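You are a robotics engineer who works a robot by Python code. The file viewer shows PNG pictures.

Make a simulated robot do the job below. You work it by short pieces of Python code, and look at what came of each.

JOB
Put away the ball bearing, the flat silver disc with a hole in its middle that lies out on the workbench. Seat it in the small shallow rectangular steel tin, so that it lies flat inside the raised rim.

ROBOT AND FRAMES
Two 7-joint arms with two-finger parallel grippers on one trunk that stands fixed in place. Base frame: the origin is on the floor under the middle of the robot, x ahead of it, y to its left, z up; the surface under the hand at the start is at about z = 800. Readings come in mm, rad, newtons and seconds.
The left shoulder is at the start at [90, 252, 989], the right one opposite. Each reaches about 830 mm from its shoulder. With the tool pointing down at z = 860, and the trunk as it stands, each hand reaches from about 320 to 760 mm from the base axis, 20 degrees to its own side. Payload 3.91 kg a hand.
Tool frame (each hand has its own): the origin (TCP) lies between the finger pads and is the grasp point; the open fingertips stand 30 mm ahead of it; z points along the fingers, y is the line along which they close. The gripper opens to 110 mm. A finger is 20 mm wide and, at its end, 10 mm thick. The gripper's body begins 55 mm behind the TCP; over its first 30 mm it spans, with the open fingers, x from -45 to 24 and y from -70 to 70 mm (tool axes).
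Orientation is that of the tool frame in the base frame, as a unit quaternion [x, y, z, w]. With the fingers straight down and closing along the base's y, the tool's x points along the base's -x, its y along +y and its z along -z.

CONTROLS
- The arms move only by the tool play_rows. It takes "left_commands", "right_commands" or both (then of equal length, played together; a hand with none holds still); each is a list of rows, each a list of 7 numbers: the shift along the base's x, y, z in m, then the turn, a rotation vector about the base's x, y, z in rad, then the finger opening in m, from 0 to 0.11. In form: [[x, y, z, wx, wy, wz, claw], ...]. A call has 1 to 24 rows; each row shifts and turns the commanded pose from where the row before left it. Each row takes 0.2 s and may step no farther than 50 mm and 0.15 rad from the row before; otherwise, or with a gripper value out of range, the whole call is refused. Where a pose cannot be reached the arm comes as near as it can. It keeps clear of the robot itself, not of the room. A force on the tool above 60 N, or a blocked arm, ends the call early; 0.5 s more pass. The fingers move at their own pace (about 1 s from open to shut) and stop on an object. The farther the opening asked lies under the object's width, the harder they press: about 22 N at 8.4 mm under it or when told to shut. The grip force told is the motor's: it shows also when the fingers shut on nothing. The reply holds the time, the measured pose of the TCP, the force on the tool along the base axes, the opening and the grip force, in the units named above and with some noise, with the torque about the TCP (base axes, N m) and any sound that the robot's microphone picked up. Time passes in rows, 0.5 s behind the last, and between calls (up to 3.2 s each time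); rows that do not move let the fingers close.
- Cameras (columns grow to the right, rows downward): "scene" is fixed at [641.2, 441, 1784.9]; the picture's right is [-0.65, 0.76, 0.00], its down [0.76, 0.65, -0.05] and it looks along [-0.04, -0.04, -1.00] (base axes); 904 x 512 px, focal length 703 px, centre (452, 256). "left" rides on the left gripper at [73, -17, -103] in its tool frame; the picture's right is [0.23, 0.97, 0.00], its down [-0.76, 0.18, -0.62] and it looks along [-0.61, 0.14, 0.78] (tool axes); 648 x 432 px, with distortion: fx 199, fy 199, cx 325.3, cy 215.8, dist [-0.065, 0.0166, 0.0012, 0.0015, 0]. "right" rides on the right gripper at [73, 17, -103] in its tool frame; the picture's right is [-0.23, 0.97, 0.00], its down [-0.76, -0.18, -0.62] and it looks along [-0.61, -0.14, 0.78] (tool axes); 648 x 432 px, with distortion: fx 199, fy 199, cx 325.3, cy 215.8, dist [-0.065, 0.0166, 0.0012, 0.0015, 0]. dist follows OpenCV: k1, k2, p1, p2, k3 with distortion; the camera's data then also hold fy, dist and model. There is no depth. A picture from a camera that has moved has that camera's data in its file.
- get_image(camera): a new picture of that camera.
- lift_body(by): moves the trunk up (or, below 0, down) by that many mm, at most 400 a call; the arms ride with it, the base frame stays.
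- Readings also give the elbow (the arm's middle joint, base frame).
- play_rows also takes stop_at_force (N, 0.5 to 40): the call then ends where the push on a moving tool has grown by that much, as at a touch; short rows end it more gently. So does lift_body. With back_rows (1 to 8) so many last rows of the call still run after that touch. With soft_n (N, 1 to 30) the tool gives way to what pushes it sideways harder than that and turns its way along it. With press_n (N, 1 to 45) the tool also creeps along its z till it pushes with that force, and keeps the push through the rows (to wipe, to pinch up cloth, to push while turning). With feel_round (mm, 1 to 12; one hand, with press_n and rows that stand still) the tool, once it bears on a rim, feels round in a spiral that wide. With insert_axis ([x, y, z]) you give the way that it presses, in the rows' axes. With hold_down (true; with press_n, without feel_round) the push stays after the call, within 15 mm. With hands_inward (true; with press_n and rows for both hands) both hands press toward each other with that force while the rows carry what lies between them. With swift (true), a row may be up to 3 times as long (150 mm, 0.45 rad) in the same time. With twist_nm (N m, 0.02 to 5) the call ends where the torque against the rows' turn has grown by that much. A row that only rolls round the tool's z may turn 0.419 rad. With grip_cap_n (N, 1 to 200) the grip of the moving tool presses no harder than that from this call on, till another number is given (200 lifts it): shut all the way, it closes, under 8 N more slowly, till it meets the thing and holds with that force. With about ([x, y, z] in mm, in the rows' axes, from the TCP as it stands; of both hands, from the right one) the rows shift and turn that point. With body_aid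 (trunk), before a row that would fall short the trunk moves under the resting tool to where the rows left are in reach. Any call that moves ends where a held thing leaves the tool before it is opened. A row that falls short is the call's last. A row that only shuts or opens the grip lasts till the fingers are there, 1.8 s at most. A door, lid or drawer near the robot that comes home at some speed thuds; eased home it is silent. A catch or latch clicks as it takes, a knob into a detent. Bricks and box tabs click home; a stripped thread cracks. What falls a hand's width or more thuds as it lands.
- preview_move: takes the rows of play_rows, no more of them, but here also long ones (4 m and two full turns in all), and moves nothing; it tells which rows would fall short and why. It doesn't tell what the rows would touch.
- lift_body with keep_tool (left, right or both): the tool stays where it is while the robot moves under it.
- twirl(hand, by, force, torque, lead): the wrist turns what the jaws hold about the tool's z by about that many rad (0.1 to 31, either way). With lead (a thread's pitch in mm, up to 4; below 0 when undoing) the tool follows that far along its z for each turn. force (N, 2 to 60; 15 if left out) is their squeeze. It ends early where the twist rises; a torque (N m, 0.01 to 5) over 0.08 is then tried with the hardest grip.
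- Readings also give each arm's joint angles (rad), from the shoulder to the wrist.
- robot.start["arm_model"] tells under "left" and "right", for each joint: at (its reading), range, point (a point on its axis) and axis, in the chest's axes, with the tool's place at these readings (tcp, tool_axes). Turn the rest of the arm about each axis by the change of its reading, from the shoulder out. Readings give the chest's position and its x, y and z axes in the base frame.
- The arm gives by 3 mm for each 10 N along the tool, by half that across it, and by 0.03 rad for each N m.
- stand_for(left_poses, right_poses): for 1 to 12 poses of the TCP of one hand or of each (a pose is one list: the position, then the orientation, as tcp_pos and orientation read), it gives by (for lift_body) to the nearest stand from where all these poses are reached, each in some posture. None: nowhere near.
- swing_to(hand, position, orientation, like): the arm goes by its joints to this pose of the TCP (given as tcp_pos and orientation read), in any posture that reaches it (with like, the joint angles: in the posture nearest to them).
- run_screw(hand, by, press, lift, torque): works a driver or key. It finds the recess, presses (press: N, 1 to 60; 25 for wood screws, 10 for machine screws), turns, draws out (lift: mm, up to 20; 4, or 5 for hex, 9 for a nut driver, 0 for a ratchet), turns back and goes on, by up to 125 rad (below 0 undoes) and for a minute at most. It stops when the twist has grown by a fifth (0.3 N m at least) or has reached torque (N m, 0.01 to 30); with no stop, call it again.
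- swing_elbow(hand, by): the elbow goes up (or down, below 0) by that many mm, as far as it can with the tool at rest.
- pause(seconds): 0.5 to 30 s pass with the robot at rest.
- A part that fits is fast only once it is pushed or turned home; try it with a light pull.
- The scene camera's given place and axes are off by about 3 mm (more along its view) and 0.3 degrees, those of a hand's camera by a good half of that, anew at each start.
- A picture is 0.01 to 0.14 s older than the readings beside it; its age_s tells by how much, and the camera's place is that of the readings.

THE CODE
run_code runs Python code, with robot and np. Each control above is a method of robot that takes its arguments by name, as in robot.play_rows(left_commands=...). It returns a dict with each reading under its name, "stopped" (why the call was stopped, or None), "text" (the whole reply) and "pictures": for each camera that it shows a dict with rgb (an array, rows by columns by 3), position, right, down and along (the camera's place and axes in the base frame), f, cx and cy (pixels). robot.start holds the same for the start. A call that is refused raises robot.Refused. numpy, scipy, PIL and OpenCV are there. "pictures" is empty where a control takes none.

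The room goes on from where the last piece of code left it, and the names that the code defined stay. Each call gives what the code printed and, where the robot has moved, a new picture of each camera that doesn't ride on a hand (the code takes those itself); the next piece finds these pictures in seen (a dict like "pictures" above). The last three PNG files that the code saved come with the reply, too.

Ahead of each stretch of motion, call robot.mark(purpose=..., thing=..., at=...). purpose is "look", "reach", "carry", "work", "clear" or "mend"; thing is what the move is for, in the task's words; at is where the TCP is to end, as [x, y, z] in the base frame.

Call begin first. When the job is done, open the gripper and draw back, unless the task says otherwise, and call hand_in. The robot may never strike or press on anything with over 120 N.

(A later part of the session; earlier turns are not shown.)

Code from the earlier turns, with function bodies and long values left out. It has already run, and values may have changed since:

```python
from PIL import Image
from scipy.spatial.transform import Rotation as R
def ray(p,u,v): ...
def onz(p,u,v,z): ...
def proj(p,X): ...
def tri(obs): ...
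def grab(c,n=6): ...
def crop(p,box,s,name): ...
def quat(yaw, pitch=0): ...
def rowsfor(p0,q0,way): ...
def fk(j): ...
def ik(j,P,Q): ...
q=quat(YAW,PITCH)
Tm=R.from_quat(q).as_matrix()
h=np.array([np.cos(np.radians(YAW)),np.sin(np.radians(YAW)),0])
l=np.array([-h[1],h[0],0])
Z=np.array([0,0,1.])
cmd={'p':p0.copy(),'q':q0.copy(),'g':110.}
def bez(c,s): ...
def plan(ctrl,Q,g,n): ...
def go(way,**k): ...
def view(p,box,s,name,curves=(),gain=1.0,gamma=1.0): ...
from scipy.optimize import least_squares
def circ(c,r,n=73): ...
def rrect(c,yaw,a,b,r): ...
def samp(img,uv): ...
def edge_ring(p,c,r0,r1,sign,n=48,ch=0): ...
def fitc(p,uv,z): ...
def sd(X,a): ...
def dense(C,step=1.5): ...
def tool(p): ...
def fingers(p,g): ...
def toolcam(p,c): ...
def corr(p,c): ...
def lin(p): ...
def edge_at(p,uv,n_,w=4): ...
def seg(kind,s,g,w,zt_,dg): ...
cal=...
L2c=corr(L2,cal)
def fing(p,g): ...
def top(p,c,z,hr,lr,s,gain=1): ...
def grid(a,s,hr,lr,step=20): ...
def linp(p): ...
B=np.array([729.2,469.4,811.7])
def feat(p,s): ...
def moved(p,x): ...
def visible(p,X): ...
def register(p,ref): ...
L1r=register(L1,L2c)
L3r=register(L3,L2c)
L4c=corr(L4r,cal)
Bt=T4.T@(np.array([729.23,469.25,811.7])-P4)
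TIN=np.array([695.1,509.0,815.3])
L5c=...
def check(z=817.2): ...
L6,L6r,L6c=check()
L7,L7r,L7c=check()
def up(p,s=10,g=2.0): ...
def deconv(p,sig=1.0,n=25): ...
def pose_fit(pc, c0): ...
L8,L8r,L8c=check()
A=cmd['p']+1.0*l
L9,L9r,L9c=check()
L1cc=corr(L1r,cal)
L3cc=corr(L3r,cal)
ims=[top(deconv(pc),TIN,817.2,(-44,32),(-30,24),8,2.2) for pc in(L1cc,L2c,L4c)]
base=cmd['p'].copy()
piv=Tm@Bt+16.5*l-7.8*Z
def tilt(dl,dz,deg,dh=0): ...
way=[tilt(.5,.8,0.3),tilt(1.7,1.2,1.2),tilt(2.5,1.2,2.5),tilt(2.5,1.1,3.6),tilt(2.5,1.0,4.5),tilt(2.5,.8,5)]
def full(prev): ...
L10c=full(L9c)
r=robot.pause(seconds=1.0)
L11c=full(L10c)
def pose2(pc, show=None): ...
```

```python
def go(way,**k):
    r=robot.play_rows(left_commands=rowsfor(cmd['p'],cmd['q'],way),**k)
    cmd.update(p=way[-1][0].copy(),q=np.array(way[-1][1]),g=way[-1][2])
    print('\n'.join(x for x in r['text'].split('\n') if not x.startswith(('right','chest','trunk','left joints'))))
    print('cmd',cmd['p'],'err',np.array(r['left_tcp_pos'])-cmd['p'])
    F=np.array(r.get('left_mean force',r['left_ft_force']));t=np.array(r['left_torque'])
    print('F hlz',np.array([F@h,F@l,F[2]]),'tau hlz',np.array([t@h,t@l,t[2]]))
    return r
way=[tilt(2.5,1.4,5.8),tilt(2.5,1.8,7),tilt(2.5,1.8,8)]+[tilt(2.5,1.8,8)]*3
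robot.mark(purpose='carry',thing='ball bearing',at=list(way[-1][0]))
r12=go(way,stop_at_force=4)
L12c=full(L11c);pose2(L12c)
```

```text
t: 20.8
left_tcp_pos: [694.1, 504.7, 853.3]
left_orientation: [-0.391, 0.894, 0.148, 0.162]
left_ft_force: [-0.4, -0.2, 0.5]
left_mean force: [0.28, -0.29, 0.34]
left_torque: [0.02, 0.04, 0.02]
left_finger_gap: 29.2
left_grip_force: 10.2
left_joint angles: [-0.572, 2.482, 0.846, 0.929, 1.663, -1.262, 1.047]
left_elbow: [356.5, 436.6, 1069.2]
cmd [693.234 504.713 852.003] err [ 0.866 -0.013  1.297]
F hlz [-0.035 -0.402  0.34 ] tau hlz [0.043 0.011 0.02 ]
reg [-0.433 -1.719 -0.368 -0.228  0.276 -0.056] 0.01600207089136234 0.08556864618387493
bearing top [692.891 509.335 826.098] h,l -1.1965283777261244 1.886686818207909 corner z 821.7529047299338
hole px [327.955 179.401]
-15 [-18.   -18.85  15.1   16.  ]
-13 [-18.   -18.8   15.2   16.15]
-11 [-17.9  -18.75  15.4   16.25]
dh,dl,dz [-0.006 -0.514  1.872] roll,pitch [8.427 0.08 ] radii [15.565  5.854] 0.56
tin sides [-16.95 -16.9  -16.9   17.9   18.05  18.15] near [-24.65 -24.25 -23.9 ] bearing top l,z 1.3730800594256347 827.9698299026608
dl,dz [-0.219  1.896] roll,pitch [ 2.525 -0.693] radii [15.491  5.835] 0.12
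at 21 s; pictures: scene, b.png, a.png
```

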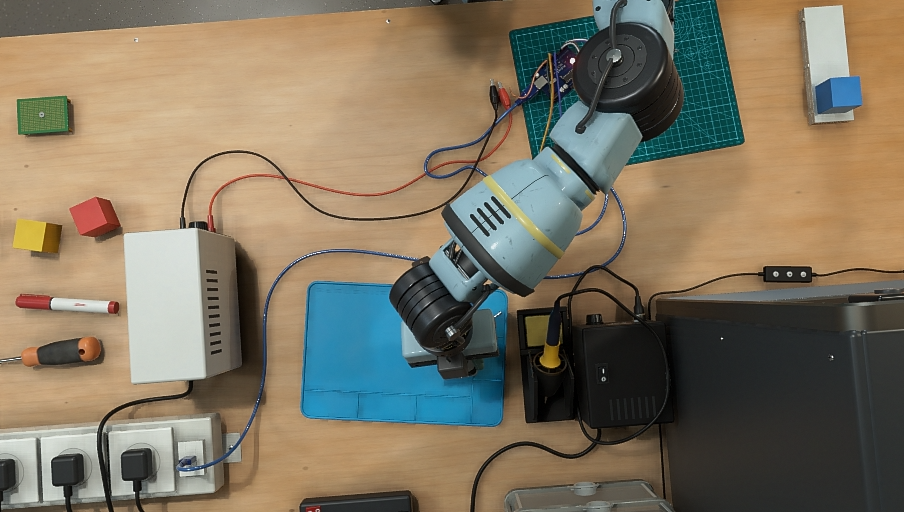

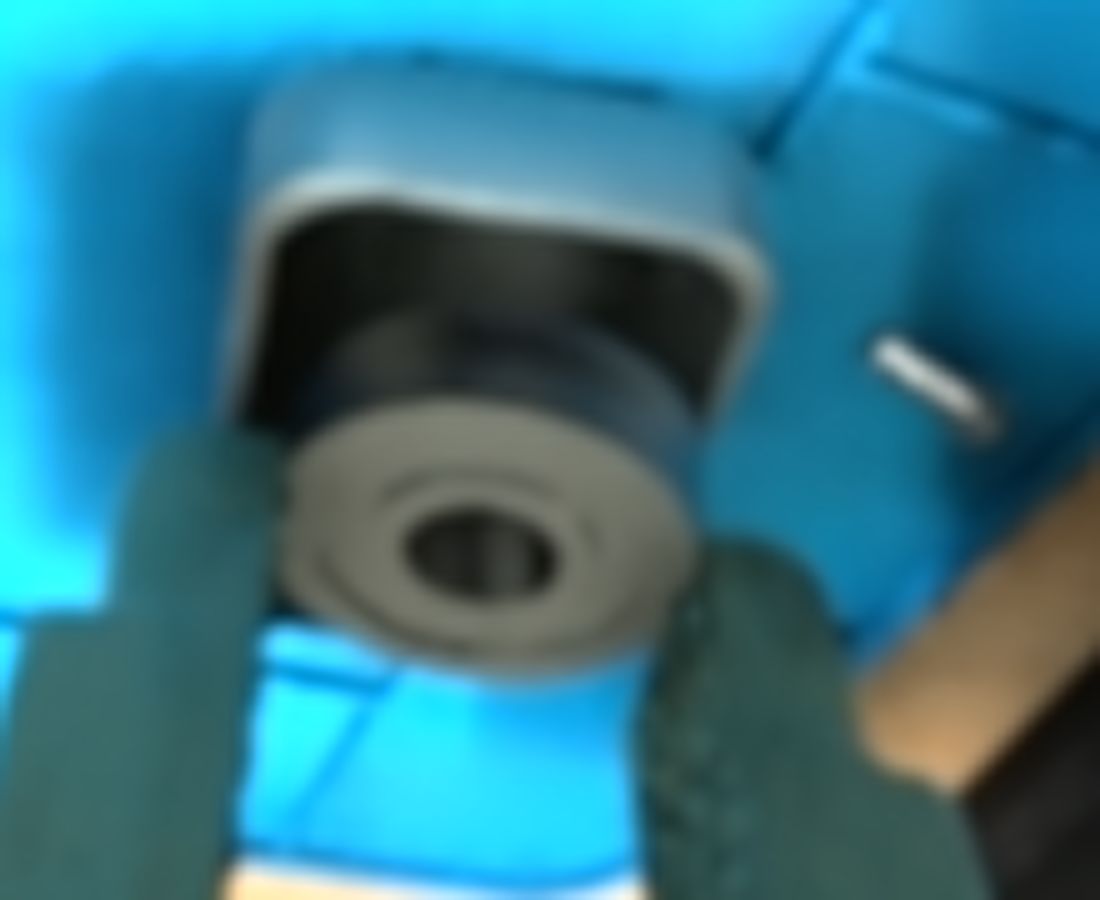

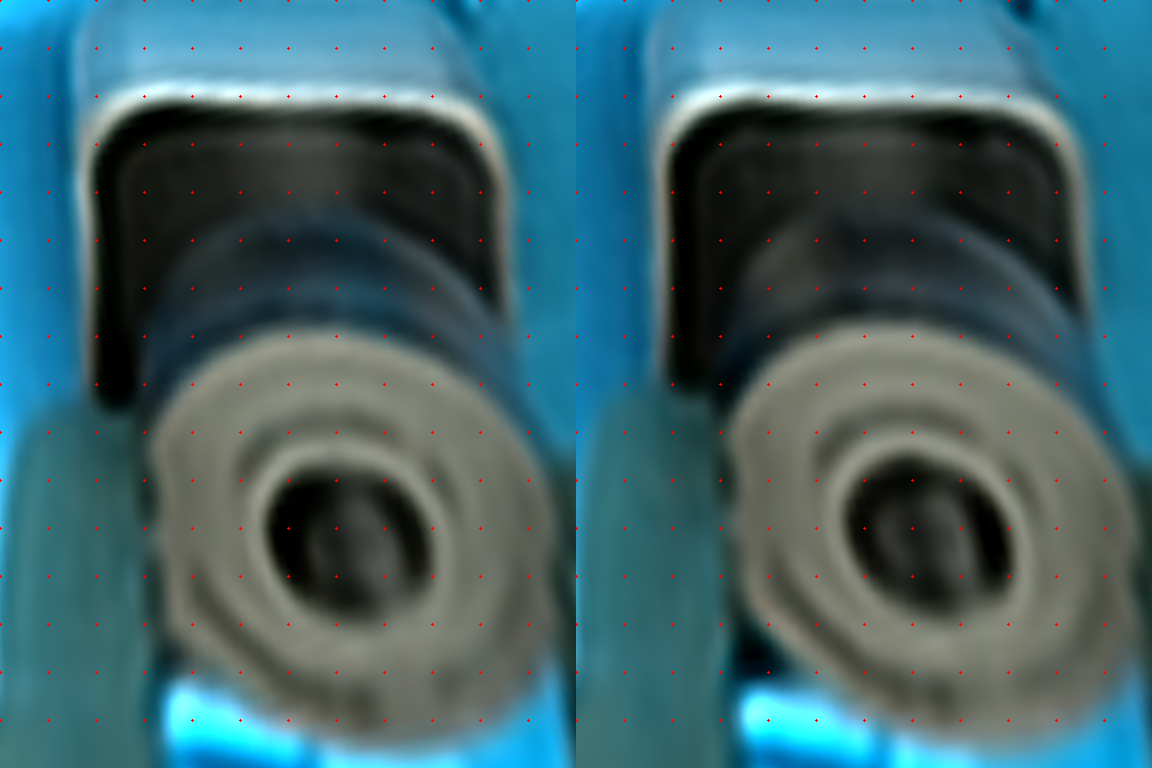

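```python
way=[tilt(2.2,2.2,8),tilt(1.2,2.3,8),tilt(0,2.3,8),tilt(-1,2.2,8),tilt(-1.5,2.0,8)]+[tilt(-1.5,2.0,8)]*2
robot.mark(purpose='carry',thing='ball bearing',at=list(way[-1][0]))
r13=go(way,stop_at_force=4)
L13c=full(L12c);pose2(L13c)
```

```text
t: 22.4
left_tcp_pos: [697.2, 502.0, 852.3]
left_orientation: [-0.392, 0.894, 0.148, 0.161]
left_ft_force: [0.0, 0.6, -0.3]
left_mean force: [-0.01, 0.33, -0.33]
left_torque: [-0.03, -0.04, 0.0]
left_finger_gap: 29.2
left_grip_force: 10.6
left_joint angles: [-0.581, 2.496, 0.85, 0.906, 1.67, -1.264, 1.04]
left_elbow: [359.8, 433.1, 1069.9]
cmd [696.253 502.089 852.203] err [ 0.947 -0.089  0.097]
F hlz [ 0.242  0.224 -0.33 ] tau hlz [-0.05  -0.004  0.   ]
reg [-0.927 -1.104 -0.125 -0.128  0.219 -0.038] 0.016871182072161997 0.08646790565423675
bearing top [696.658 506.641 825.811] h,l -0.7580768496196332 -2.7232223198129555 corner z 821.4652307444281
hole px [327.971 179.473]
-15 [-14.55 -15.45  18.95  19.9 ]
-13 [-14.65 -15.55  19.35  20.2 ]
-11 [-14.55 -15.5   19.25  20.3 ]
dh,dl,dz [-0.003 -0.524  1.928] roll,pitch [9.209 0.229] radii [15.474  5.809] 0.28
tin sides [-18.2  -18.25 -18.25  17.15  17.45  17.6 ] near [-24.05 -23.4  -22.75] bearing top l,z -3.2470682716885246 827.7389675139747
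dl,dz [-0.179  1.938] roll,pitch [ 2.533 -0.   ] radii [15.686  5.822] 0.14
at 22 s; pictures: scene, b.png, a.png
```

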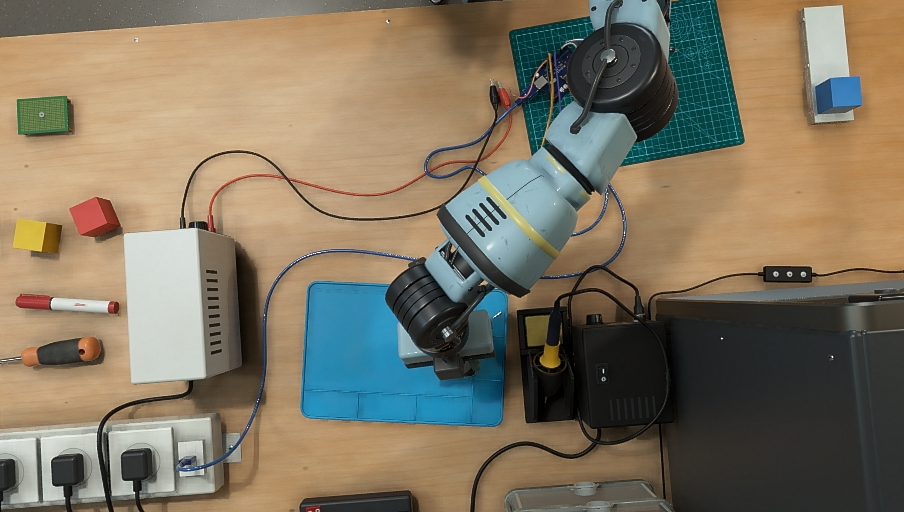

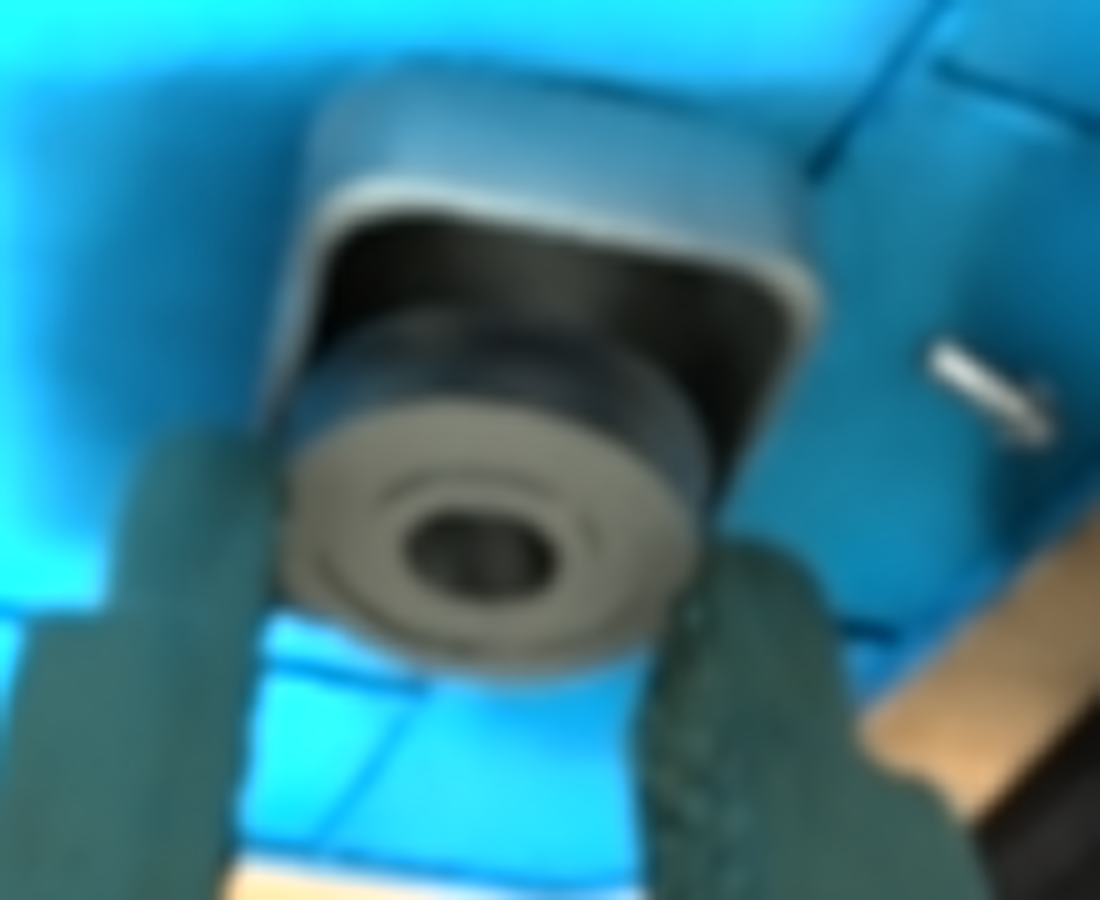

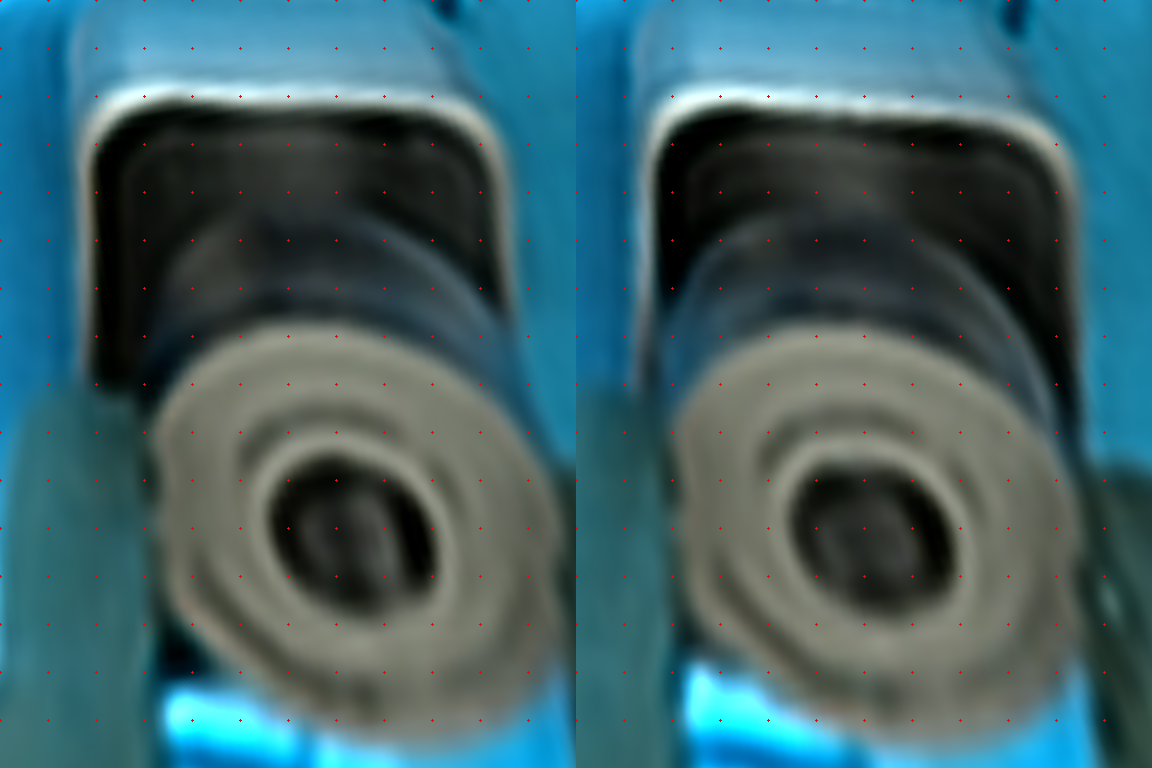

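```python
base2=cmd['p'].copy();q2=cmd['q'].copy();Q8=R.from_rotvec(np.radians(8)*h)
piv2=Q8.apply(Tm@Bt-15.8*l-6.5*Z)
def tilt2(dl,dz,deg,dh=0):
    Q=R.from_rotvec(np.radians(deg)*h)
    return (base2+piv2+dl*l+dz*Z+dh*h-Q.apply(piv2),(Q*R.from_quat(q2)).as_quat(),0)
way=[tilt2(-.8*s,-.3*s,-5.5*s) for s in np.linspace(0,1,8)[1:]]
way+=[way[-1]]*2
robot.mark(purpose='carry',thing='ball bearing',at=list(way[-1][0]))
r14=go(way,stop_at_force=3.5)
L14c=full(L13c);pose2(L14c)
```

```text
t: 24.4
left_tcp_pos: [695.5, 503.3, 850.6]
left_orientation: [-0.4, 0.892, 0.107, 0.182]
left_ft_force: [-0.2, 0.6, -0.5]
left_mean force: [-0.22, 0.29, 0.06]
left_torque: [0.0, 0.0, -0.01]
left_finger_gap: 29.2
left_grip_force: 10.8
left_joint angles: [-0.555, 2.429, 0.862, 0.997, 1.66, -1.192, 1.093]
left_elbow: [345.5, 452.6, 1067.0]
cmd [694.331 503.76  850.661] err [ 1.169 -0.46  -0.061]
F hlz [0.075 0.356 0.06 ] tau hlz [ 0.    0.   -0.01]
reg [-0.599 -1.698 -0.004 -0.134  0.087 -0.141] 0.013811128919478171 0.08836136249648913
bearing top [695.903 506.242 824.225] h,l -1.5549825344827322 -2.4158377592688787 corner z 819.8109776222691
hole px [327.95  179.403]
-15 [-15.2  -16.    17.75  18.65]
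-13 [-15.2 -16.   18.   18.9]
-11 [-15.2  -16.05  18.    18.95]
dh,dl,dz [-0.006 -0.305  1.963] roll,pitch [ 4.677 -0.456] radii [15.514  5.837] 0.49
tin sides [-18.45 -18.4  -18.45  16.35  16.5   16.55] near [-24.25 -23.65 -23.  ] bearing top l,z -2.7207997507863735 826.1874390427054
dl,dz [-0.173  1.922] roll,pitch [ 2.591 -0.687] radii [15.52   5.823] 0.42
at 24 s; pictures: scene, b.png, a.png
```

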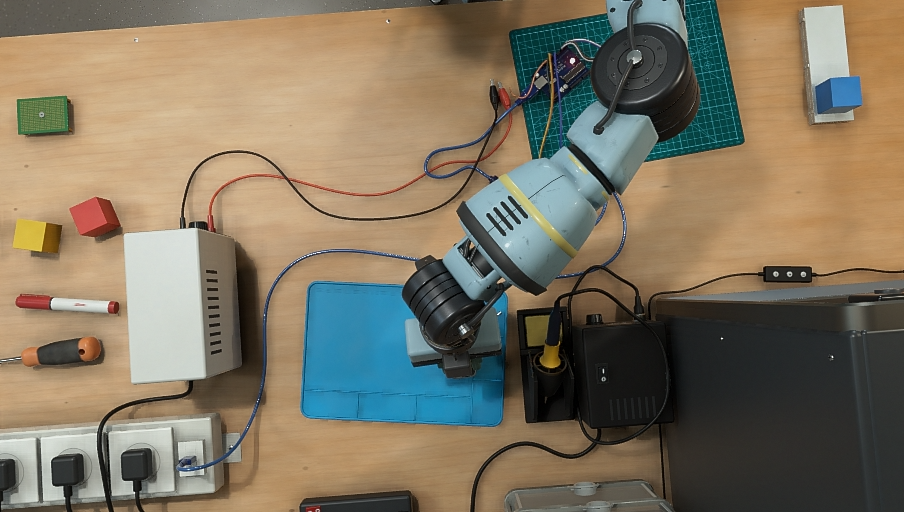

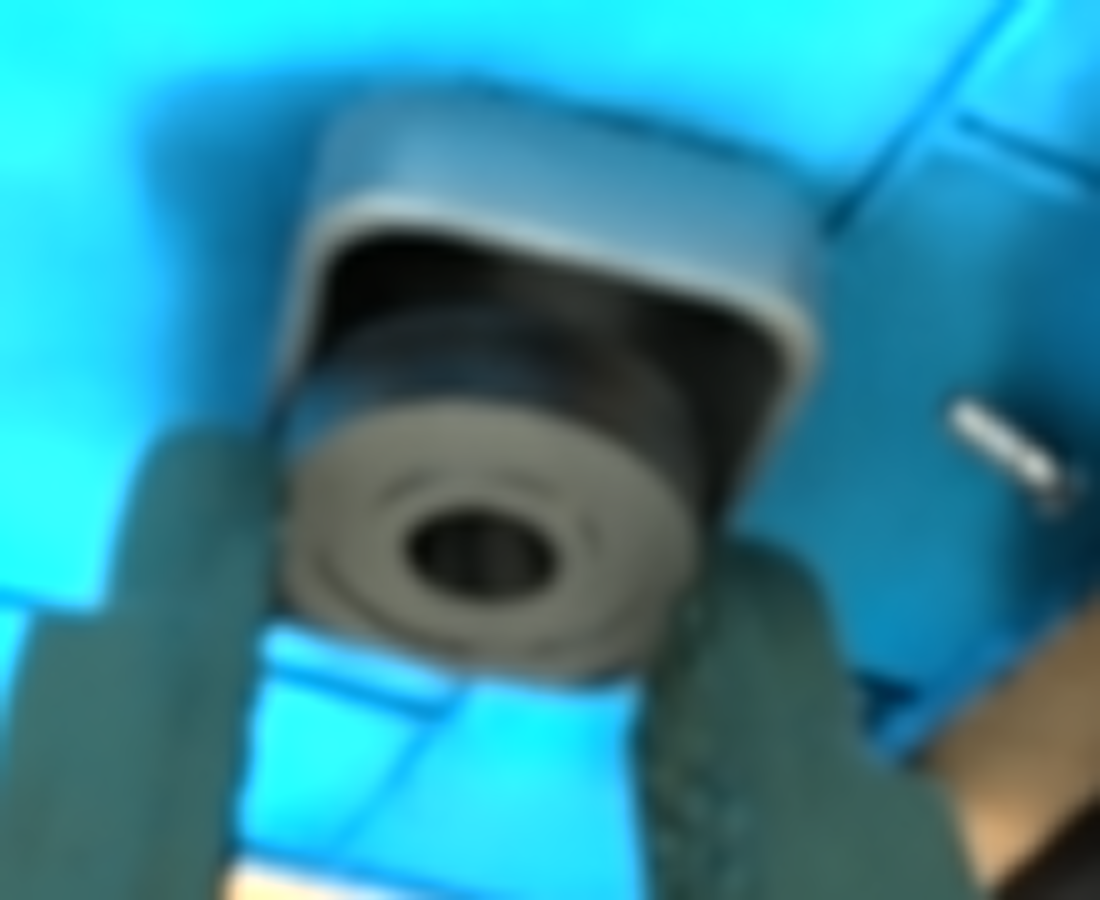

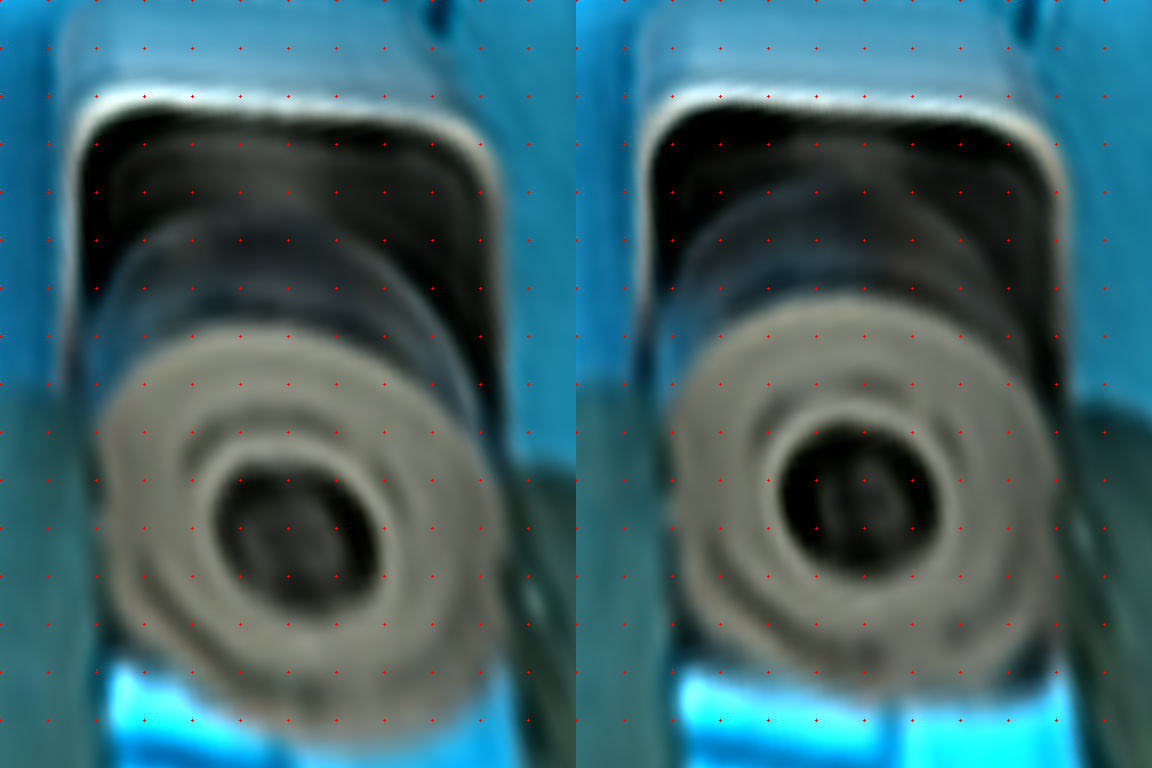

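```python
way=[tilt2(-.8,-.3-2.8*s,-5.5-1.0*s) for s in np.linspace(0,1,7)[1:]]
w15=[(cmd['p'].copy(),cmd['q'].copy(),0)]+way
robot.mark(purpose='carry',thing='ball bearing',at=list(way[-1][0]))
r15=go(way,stop_at_force=3)
L15c=full(L14c);pose2(L15c)
```

```text
t: 26.3
left_tcp_pos: [693.7, 504.8, 849.6]
left_orientation: [-0.403, 0.891, 0.101, 0.184]
left_ft_force: [0.3, -0.4, 0.8]
left_torque: [-0.01, 0.0, 0.0]
left_finger_gap: 29.2
left_grip_force: 10.5
left_joint angles: [-0.552, 2.417, 0.864, 1.007, 1.662, -1.182, 1.098]
left_elbow: [341.8, 454.9, 1070.5]
stopped in row 6 (left hand): the force on the tool changed by as much as was asked; the commanded pose now lies on the row's line, as far along as the tool got
cmd [693.882 504.15  847.601] err [-0.182  0.65   1.999]
F hlz [-0.105 -0.489  0.8  ] tau hlz [-0.007  0.008  0.   ]
reg [-0.374 -0.431  0.543 -0.101  0.124 -0.015] 0.013454005726082154 0.08868687032038311
bearing top [695.675 506.482 823.671] h,l -1.5230812922597419 -2.085868530333866 corner z 819.2520011016029
hole px [327.951 179.39 ]
-15 [-15.4  -16.25  17.55  18.35]
-13 [-15.45 -16.25  17.65  18.45]
-11 [-15.35 -16.25  17.65  18.55]
dh,dl,dz [-0.006 -0.303  1.994] roll,pitch [ 3.349 -1.356] radii [15.331  5.801] 0.47
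tin sides [-18.35 -18.35 -18.3   16.35  16.4   16.45] near [-24.55 -23.9  -23.3 ] bearing top l,z -2.3889707878950563 825.6644541862102
dl,dz [-0.19  1.98] roll,pitch [ 2.365 -1.44 ] radii [15.446  5.806] 0.5
at 26 s; pictures: scene, b.png, a.png
```

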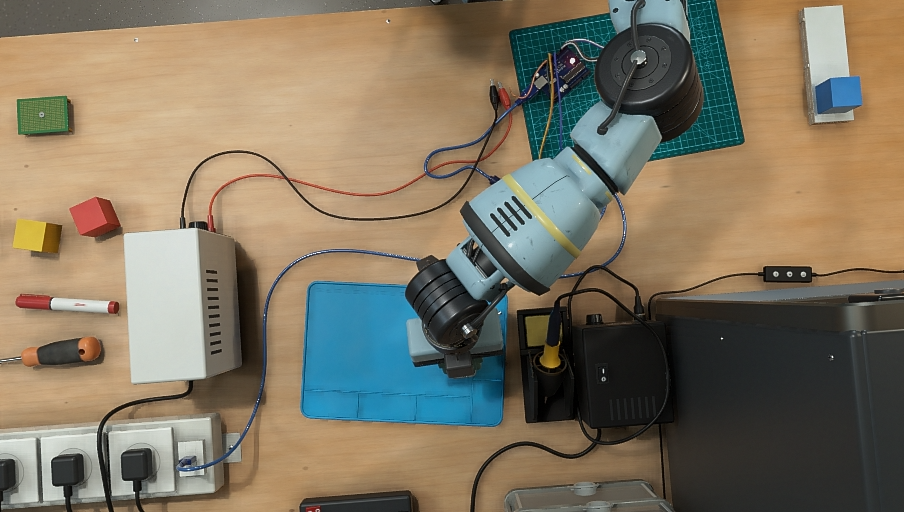

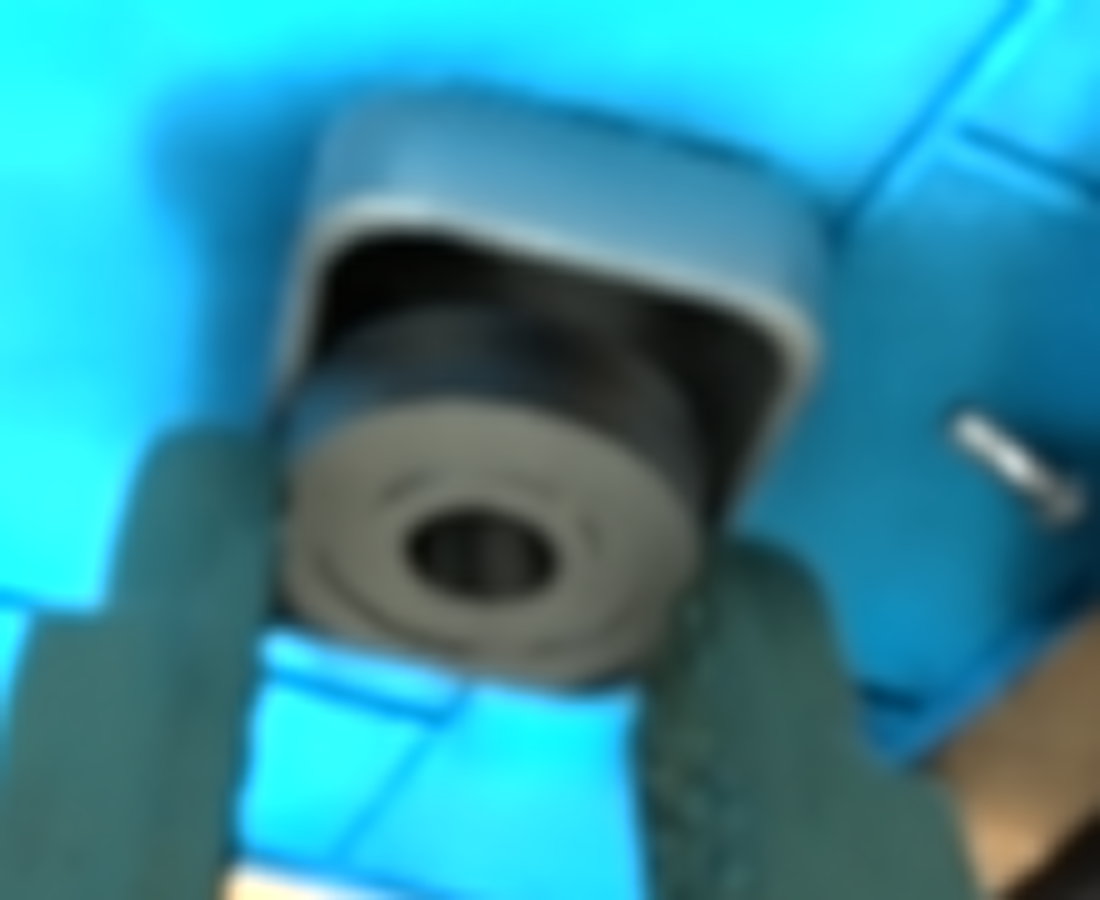

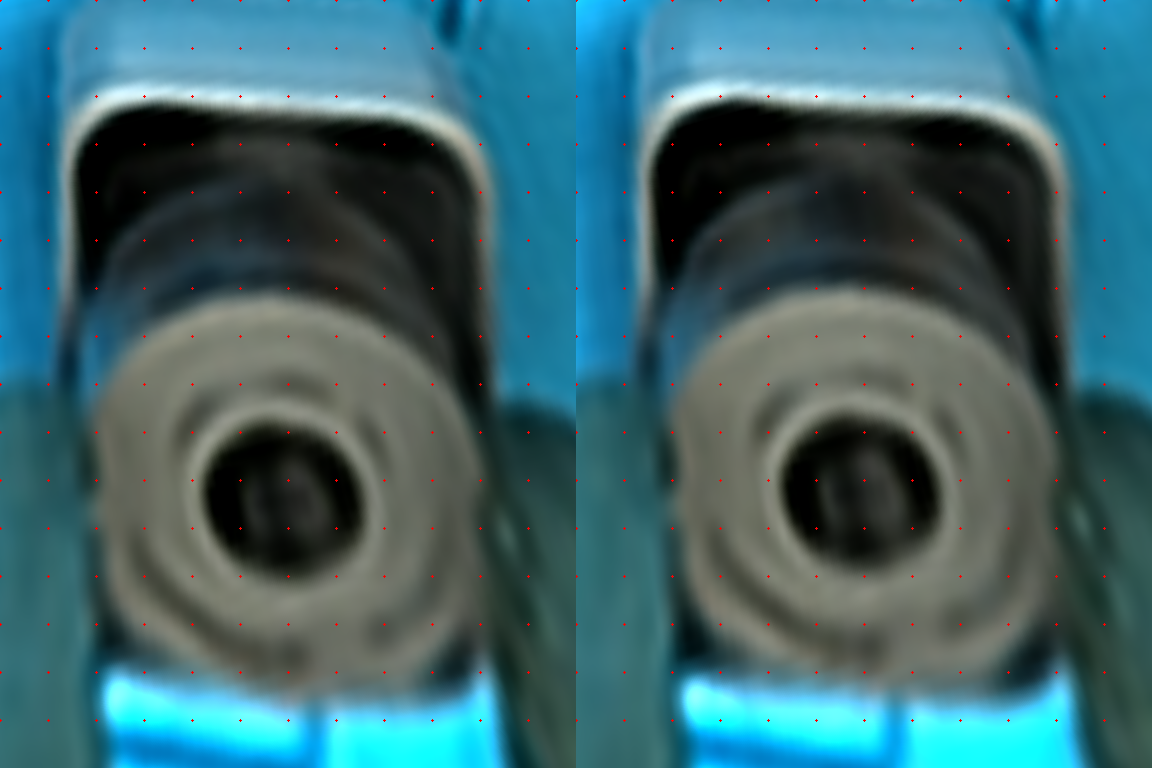

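```python
cmd['p']=np.r_[cmd['p'][:2],849.6];cmd['q']=way[-2][1]
E=cmd['p']+0.4*Z
robot.mark(purpose='clear',thing='ball bearing',at=list(E))
r16=go([(E,cmd['q'],38)]*3)
def look(prev,z=817.2):
    p=grab('left',20);pr=register(p,L5c);pc=corr(pr,cal);P,T=tool(pr);c=P+T@[10,0,30]
    print('corner h,l,z',(c-TIN)@h,(c-TIN)@l,c[2])
    view(pc,(280,115,390,205),10,'b.png',gain=2.2)
    Image.fromarray(np.hstack([grid(top(deconv(c),TIN,z,(-32,32),(-24,24),12,2.2),12,(-32,32),(-24,24),4) for c in(prev,pc)])).save('a.png')
    return pc,pr
L16c,L16r=look(L15c)
```

```text
t: 27.2
left_tcp_pos: [693.7, 504.8, 849.6]
left_orientation: [-0.403, 0.891, 0.101, 0.184]
left_ft_force: [0.1, 0.6, -0.3]
left_mean force: [0.01, 0.39, 0.1]
left_torque: [-0.01, 0.0, 0.04]
left_finger_gap: 37.9
left_grip_force: 0.0
left_joint angles: [-0.552, 2.417, 0.864, 1.009, 1.662, -1.182, 1.098]
left_elbow: [341.8, 454.9, 1070.5]
cmd [693.882 504.15  850.   ] err [-0.182  0.65  -0.4  ]
F hlz [0.301 0.248 0.1  ] tau hlz [-0.007  0.008  0.04 ]
reg [-0.385 -0.44   0.633 -0.105  0.115 -0.007] 0.013510230089746248 0.08868146254126627
corner h,l,z -2.65640483513575 -1.6751340173706206 819.2446446286057
at 27 s; pictures: scene, b.png, a.png
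```

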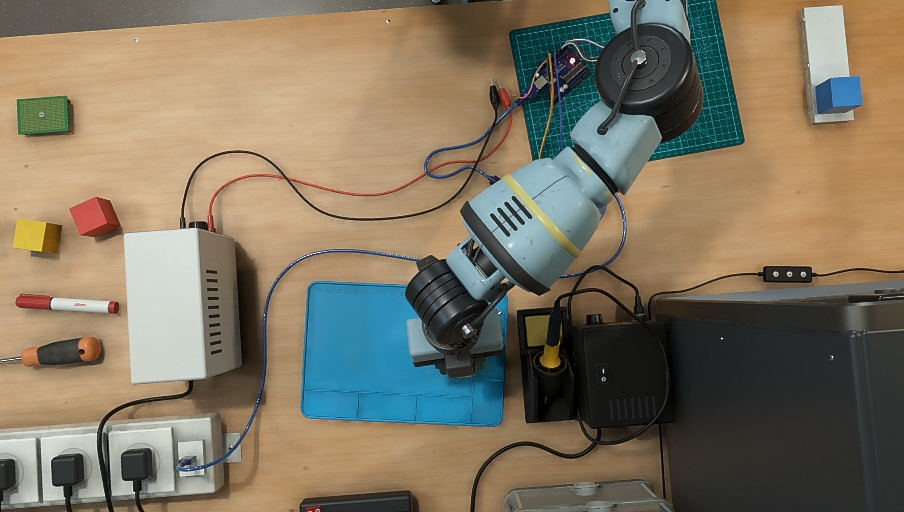

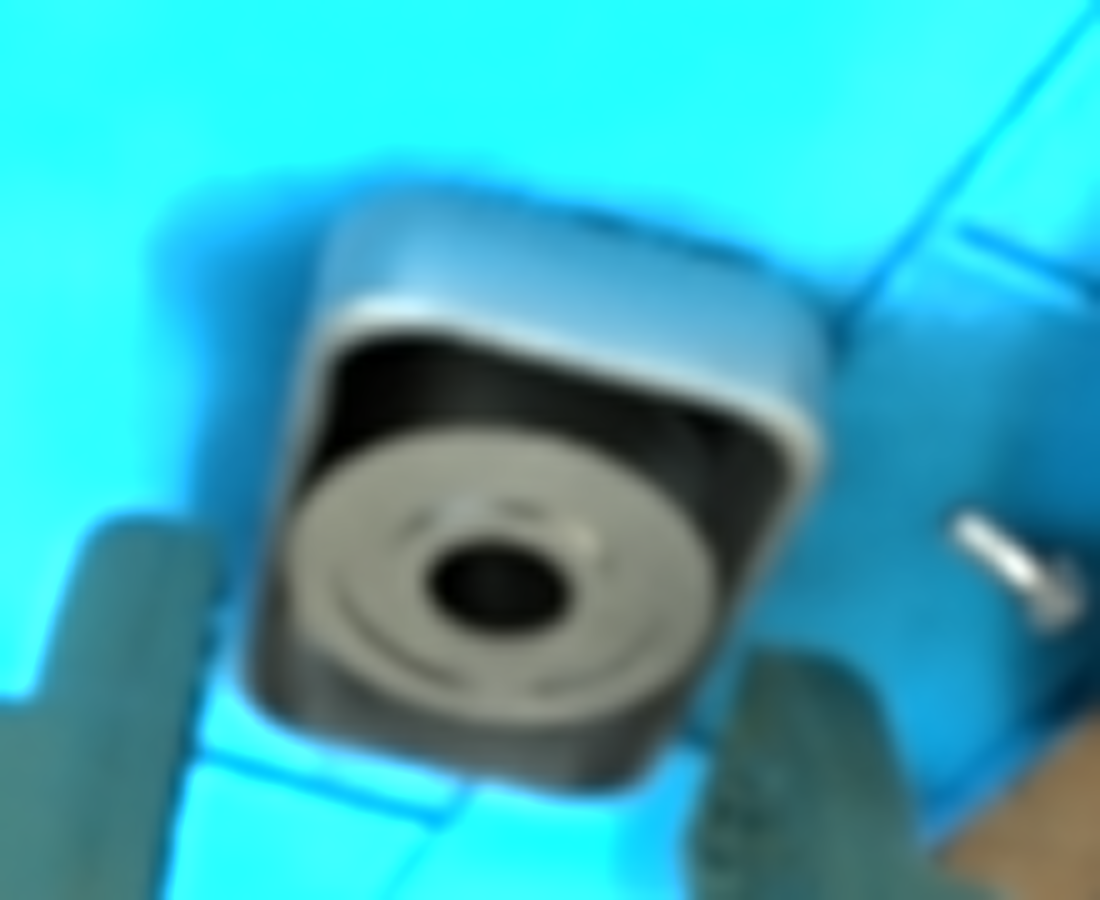

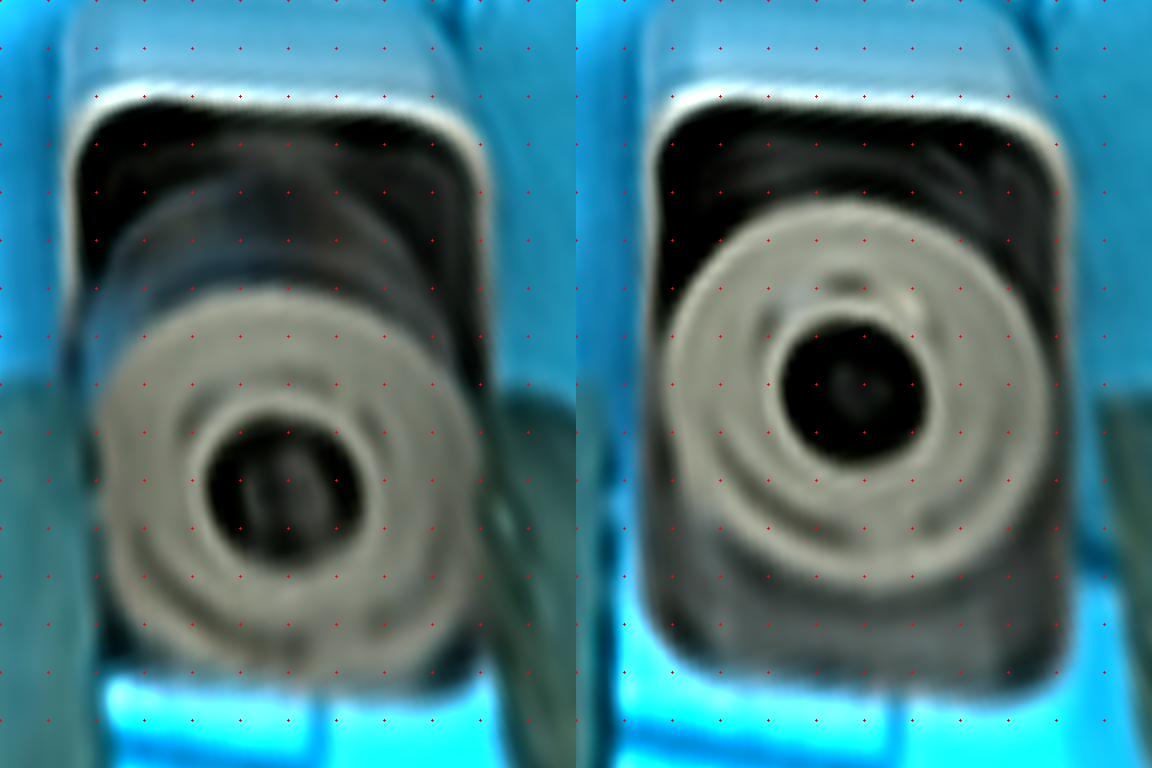

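```python
def pose3(pc,c0,wh=2):
    img=linp(pc)['avg'];x=np.r_[c0,0,0,15.5,5.95]
    def ring(x,r,t):
        Q=R.from_rotvec(np.radians(x[3])*h+np.radians(x[4])*l).as_matrix()
        return x[:3]+(r*np.cos(t))[:,None]*(Q@h)+(r*np.sin(t))[:,None]*(Q@l)
    for it in range(3):
        E=[]
        for k in(5,6):
            for t in np.radians(np.arange(0,360,7.5)):
                rr=x[k]+np.arange(-1.8,1.8,.02);uv=proj(pc,ring(x,rr,t+0*rr))
                v=samp(img[...,0],uv)*(1 if k==6 else -1)
                E.append((k,ray(pc,*uv[np.gradient(v).argmax()])))
        def res(x):
            n=R.from_rotvec(np.radians(x[3])*h+np.radians(x[4])*l).apply(Z)
            return np.r_[[np.linalg.norm(pc['position']+v*((x[:3]-pc['position'])@n)/(v@n)-x[:3])-x[k] for k,v in E],(x[:3]-c0)@h*wh]
        f=least_squares(res,x,loss='soft_l1',f_scale=.1);x=f.x
    print('h,l,z',np.array([(x[:3]-TIN)@h,(x[:3]-TIN)@l,x[2]]),'roll,pitch',x[3:5],'radii',x[5:],f.fun.std().round(2));return x
for hh,z in((-1.5,818.9),(0.3,817.4),(2.5,815.6)):pose3(L16c,np.r_[TIN[:2],z]+hh*h-1*l)
pose3(L3cc,B);pose3(L2c,B)
view(deconv(L16c),(285,122,380,202),14,'b.png',gain=1.6,gamma=.8)
```

```text
h,l,z [ -1.501  -1.329 819.091] roll,pitch [ 4.073 -0.848] radii [15.516  5.813] 0.13
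h,l,z [  0.299  -0.966 817.572] roll,pitch [ 4.062 -0.842] radii [15.764  5.906] 0.14
h,l,z [  2.499  -0.522 815.716] roll,pitch [ 4.064 -0.837] radii [16.066  6.02 ] 0.14
h,l,z [ -7.516 -51.649 811.625] roll,pitch [ 0.243 -1.036] radii [15.654  5.943] 0.12
h,l,z [ -7.516 -51.696 811.664] roll,pitch [-0.094 -0.903] radii [15.664  5.89 ] 0.07
at 27 s; pictures: b.png
```

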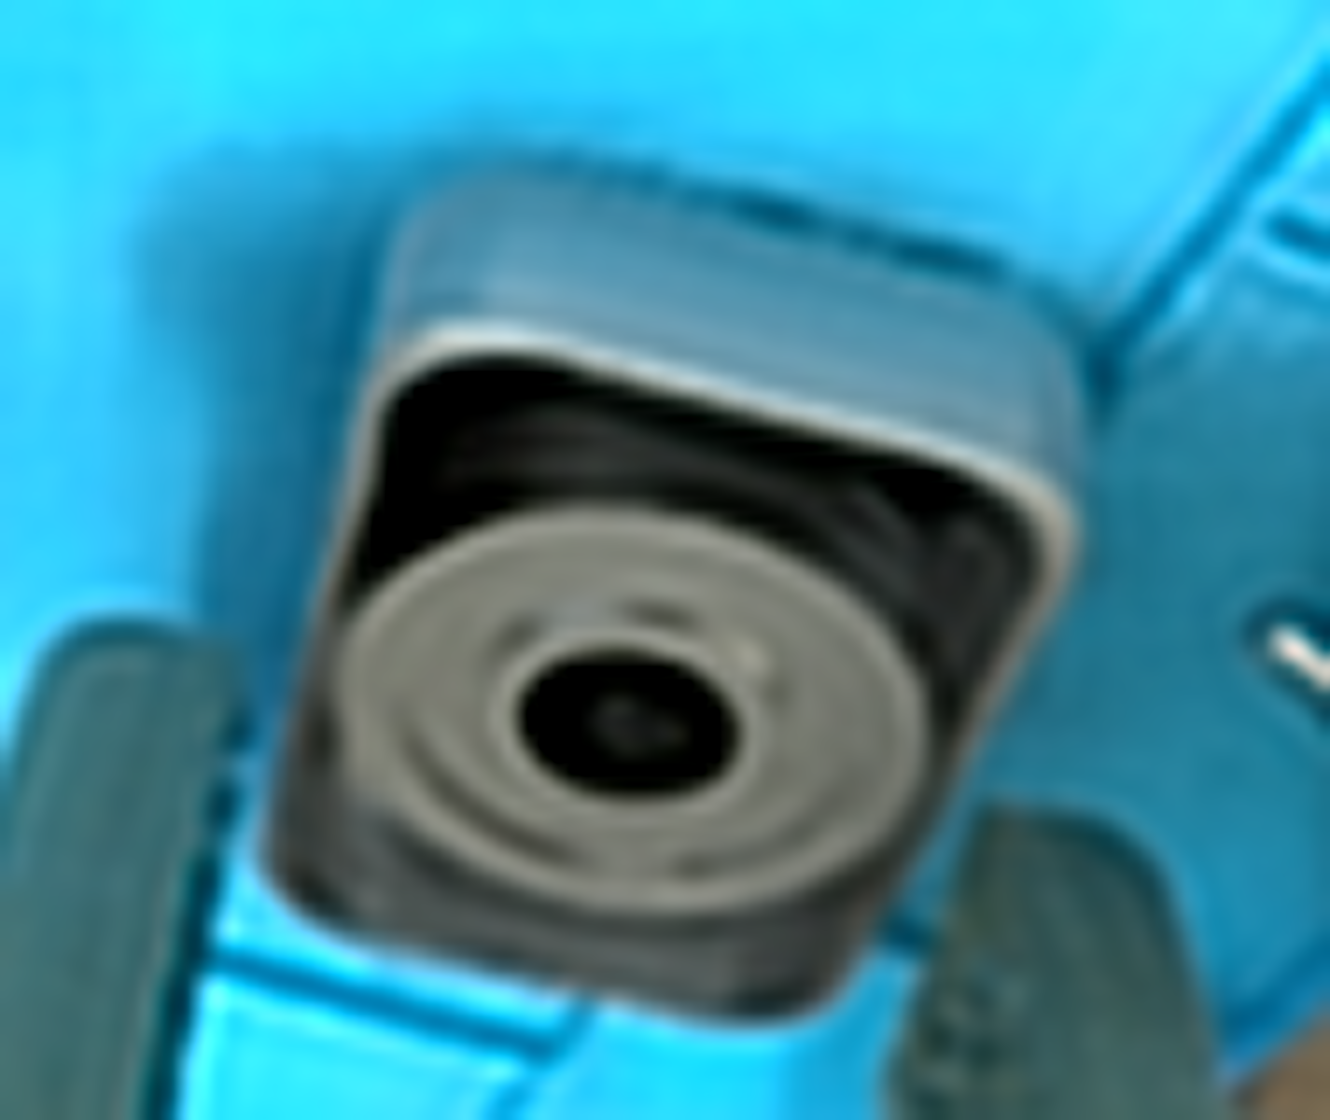

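```python
base3=cmd['p'].copy();q3=cmd['q'].copy();piv3=R.from_quat(q3).apply([10,0,30])
def tilt3(dh,dl,dz,deg,g):
    Q=R.from_rotvec(np.radians(deg)*h)
    return (base3+piv3+dl*l+dz*Z+dh*h-Q.apply(piv3),(Q*R.from_quat(q3)).as_quat(),g)
way=[tilt3(0.2,0,2.5,.2,38),tilt3(.9,.2,4.5,.5,38),tilt3(1.7,.4,5,.8,6),tilt3(2.3,.6,4,1.1,6),tilt3(2.6,.6,2.2,1.2,6),tilt3(2.6,.6,1.0,1.2,6)]
robot.mark(purpose='work',thing='ball bearing',at=list(way[-1][0]-4*Z))
r17=go(way)
L17c,L17r=look(L16c)
```

```text
t: 28.9
left_tcp_pos: [696.5, 507.1, 850.7]
left_orientation: [-0.402, 0.891, 0.109, 0.182]
left_ft_force: [-0.4, -0.5, -0.2]
left_torque: [-0.02, 0.02, -0.01]
left_finger_gap: 7.8
left_grip_force: 0.0
left_joint angles: [-0.562, 2.435, 0.862, 0.976, 1.665, -1.194, 1.08]
left_elbow: [344.2, 449.9, 1068.5]
cmd [695.632 506.074 850.974] err [ 0.868  1.026 -0.274]
F hlz [-0.64  -0.026 -0.2  ] tau hlz [ 0.002  0.028 -0.01 ]
reg [-0.569 -1.56  -0.165 -0.12   0.178 -0.085] 0.013869394911546854 0.08817379058836665
corner h,l,z 0.12949431939902345 -1.3836169606124042 819.5909143532689
at 29 s; pictures: scene, b.png, a.png
```

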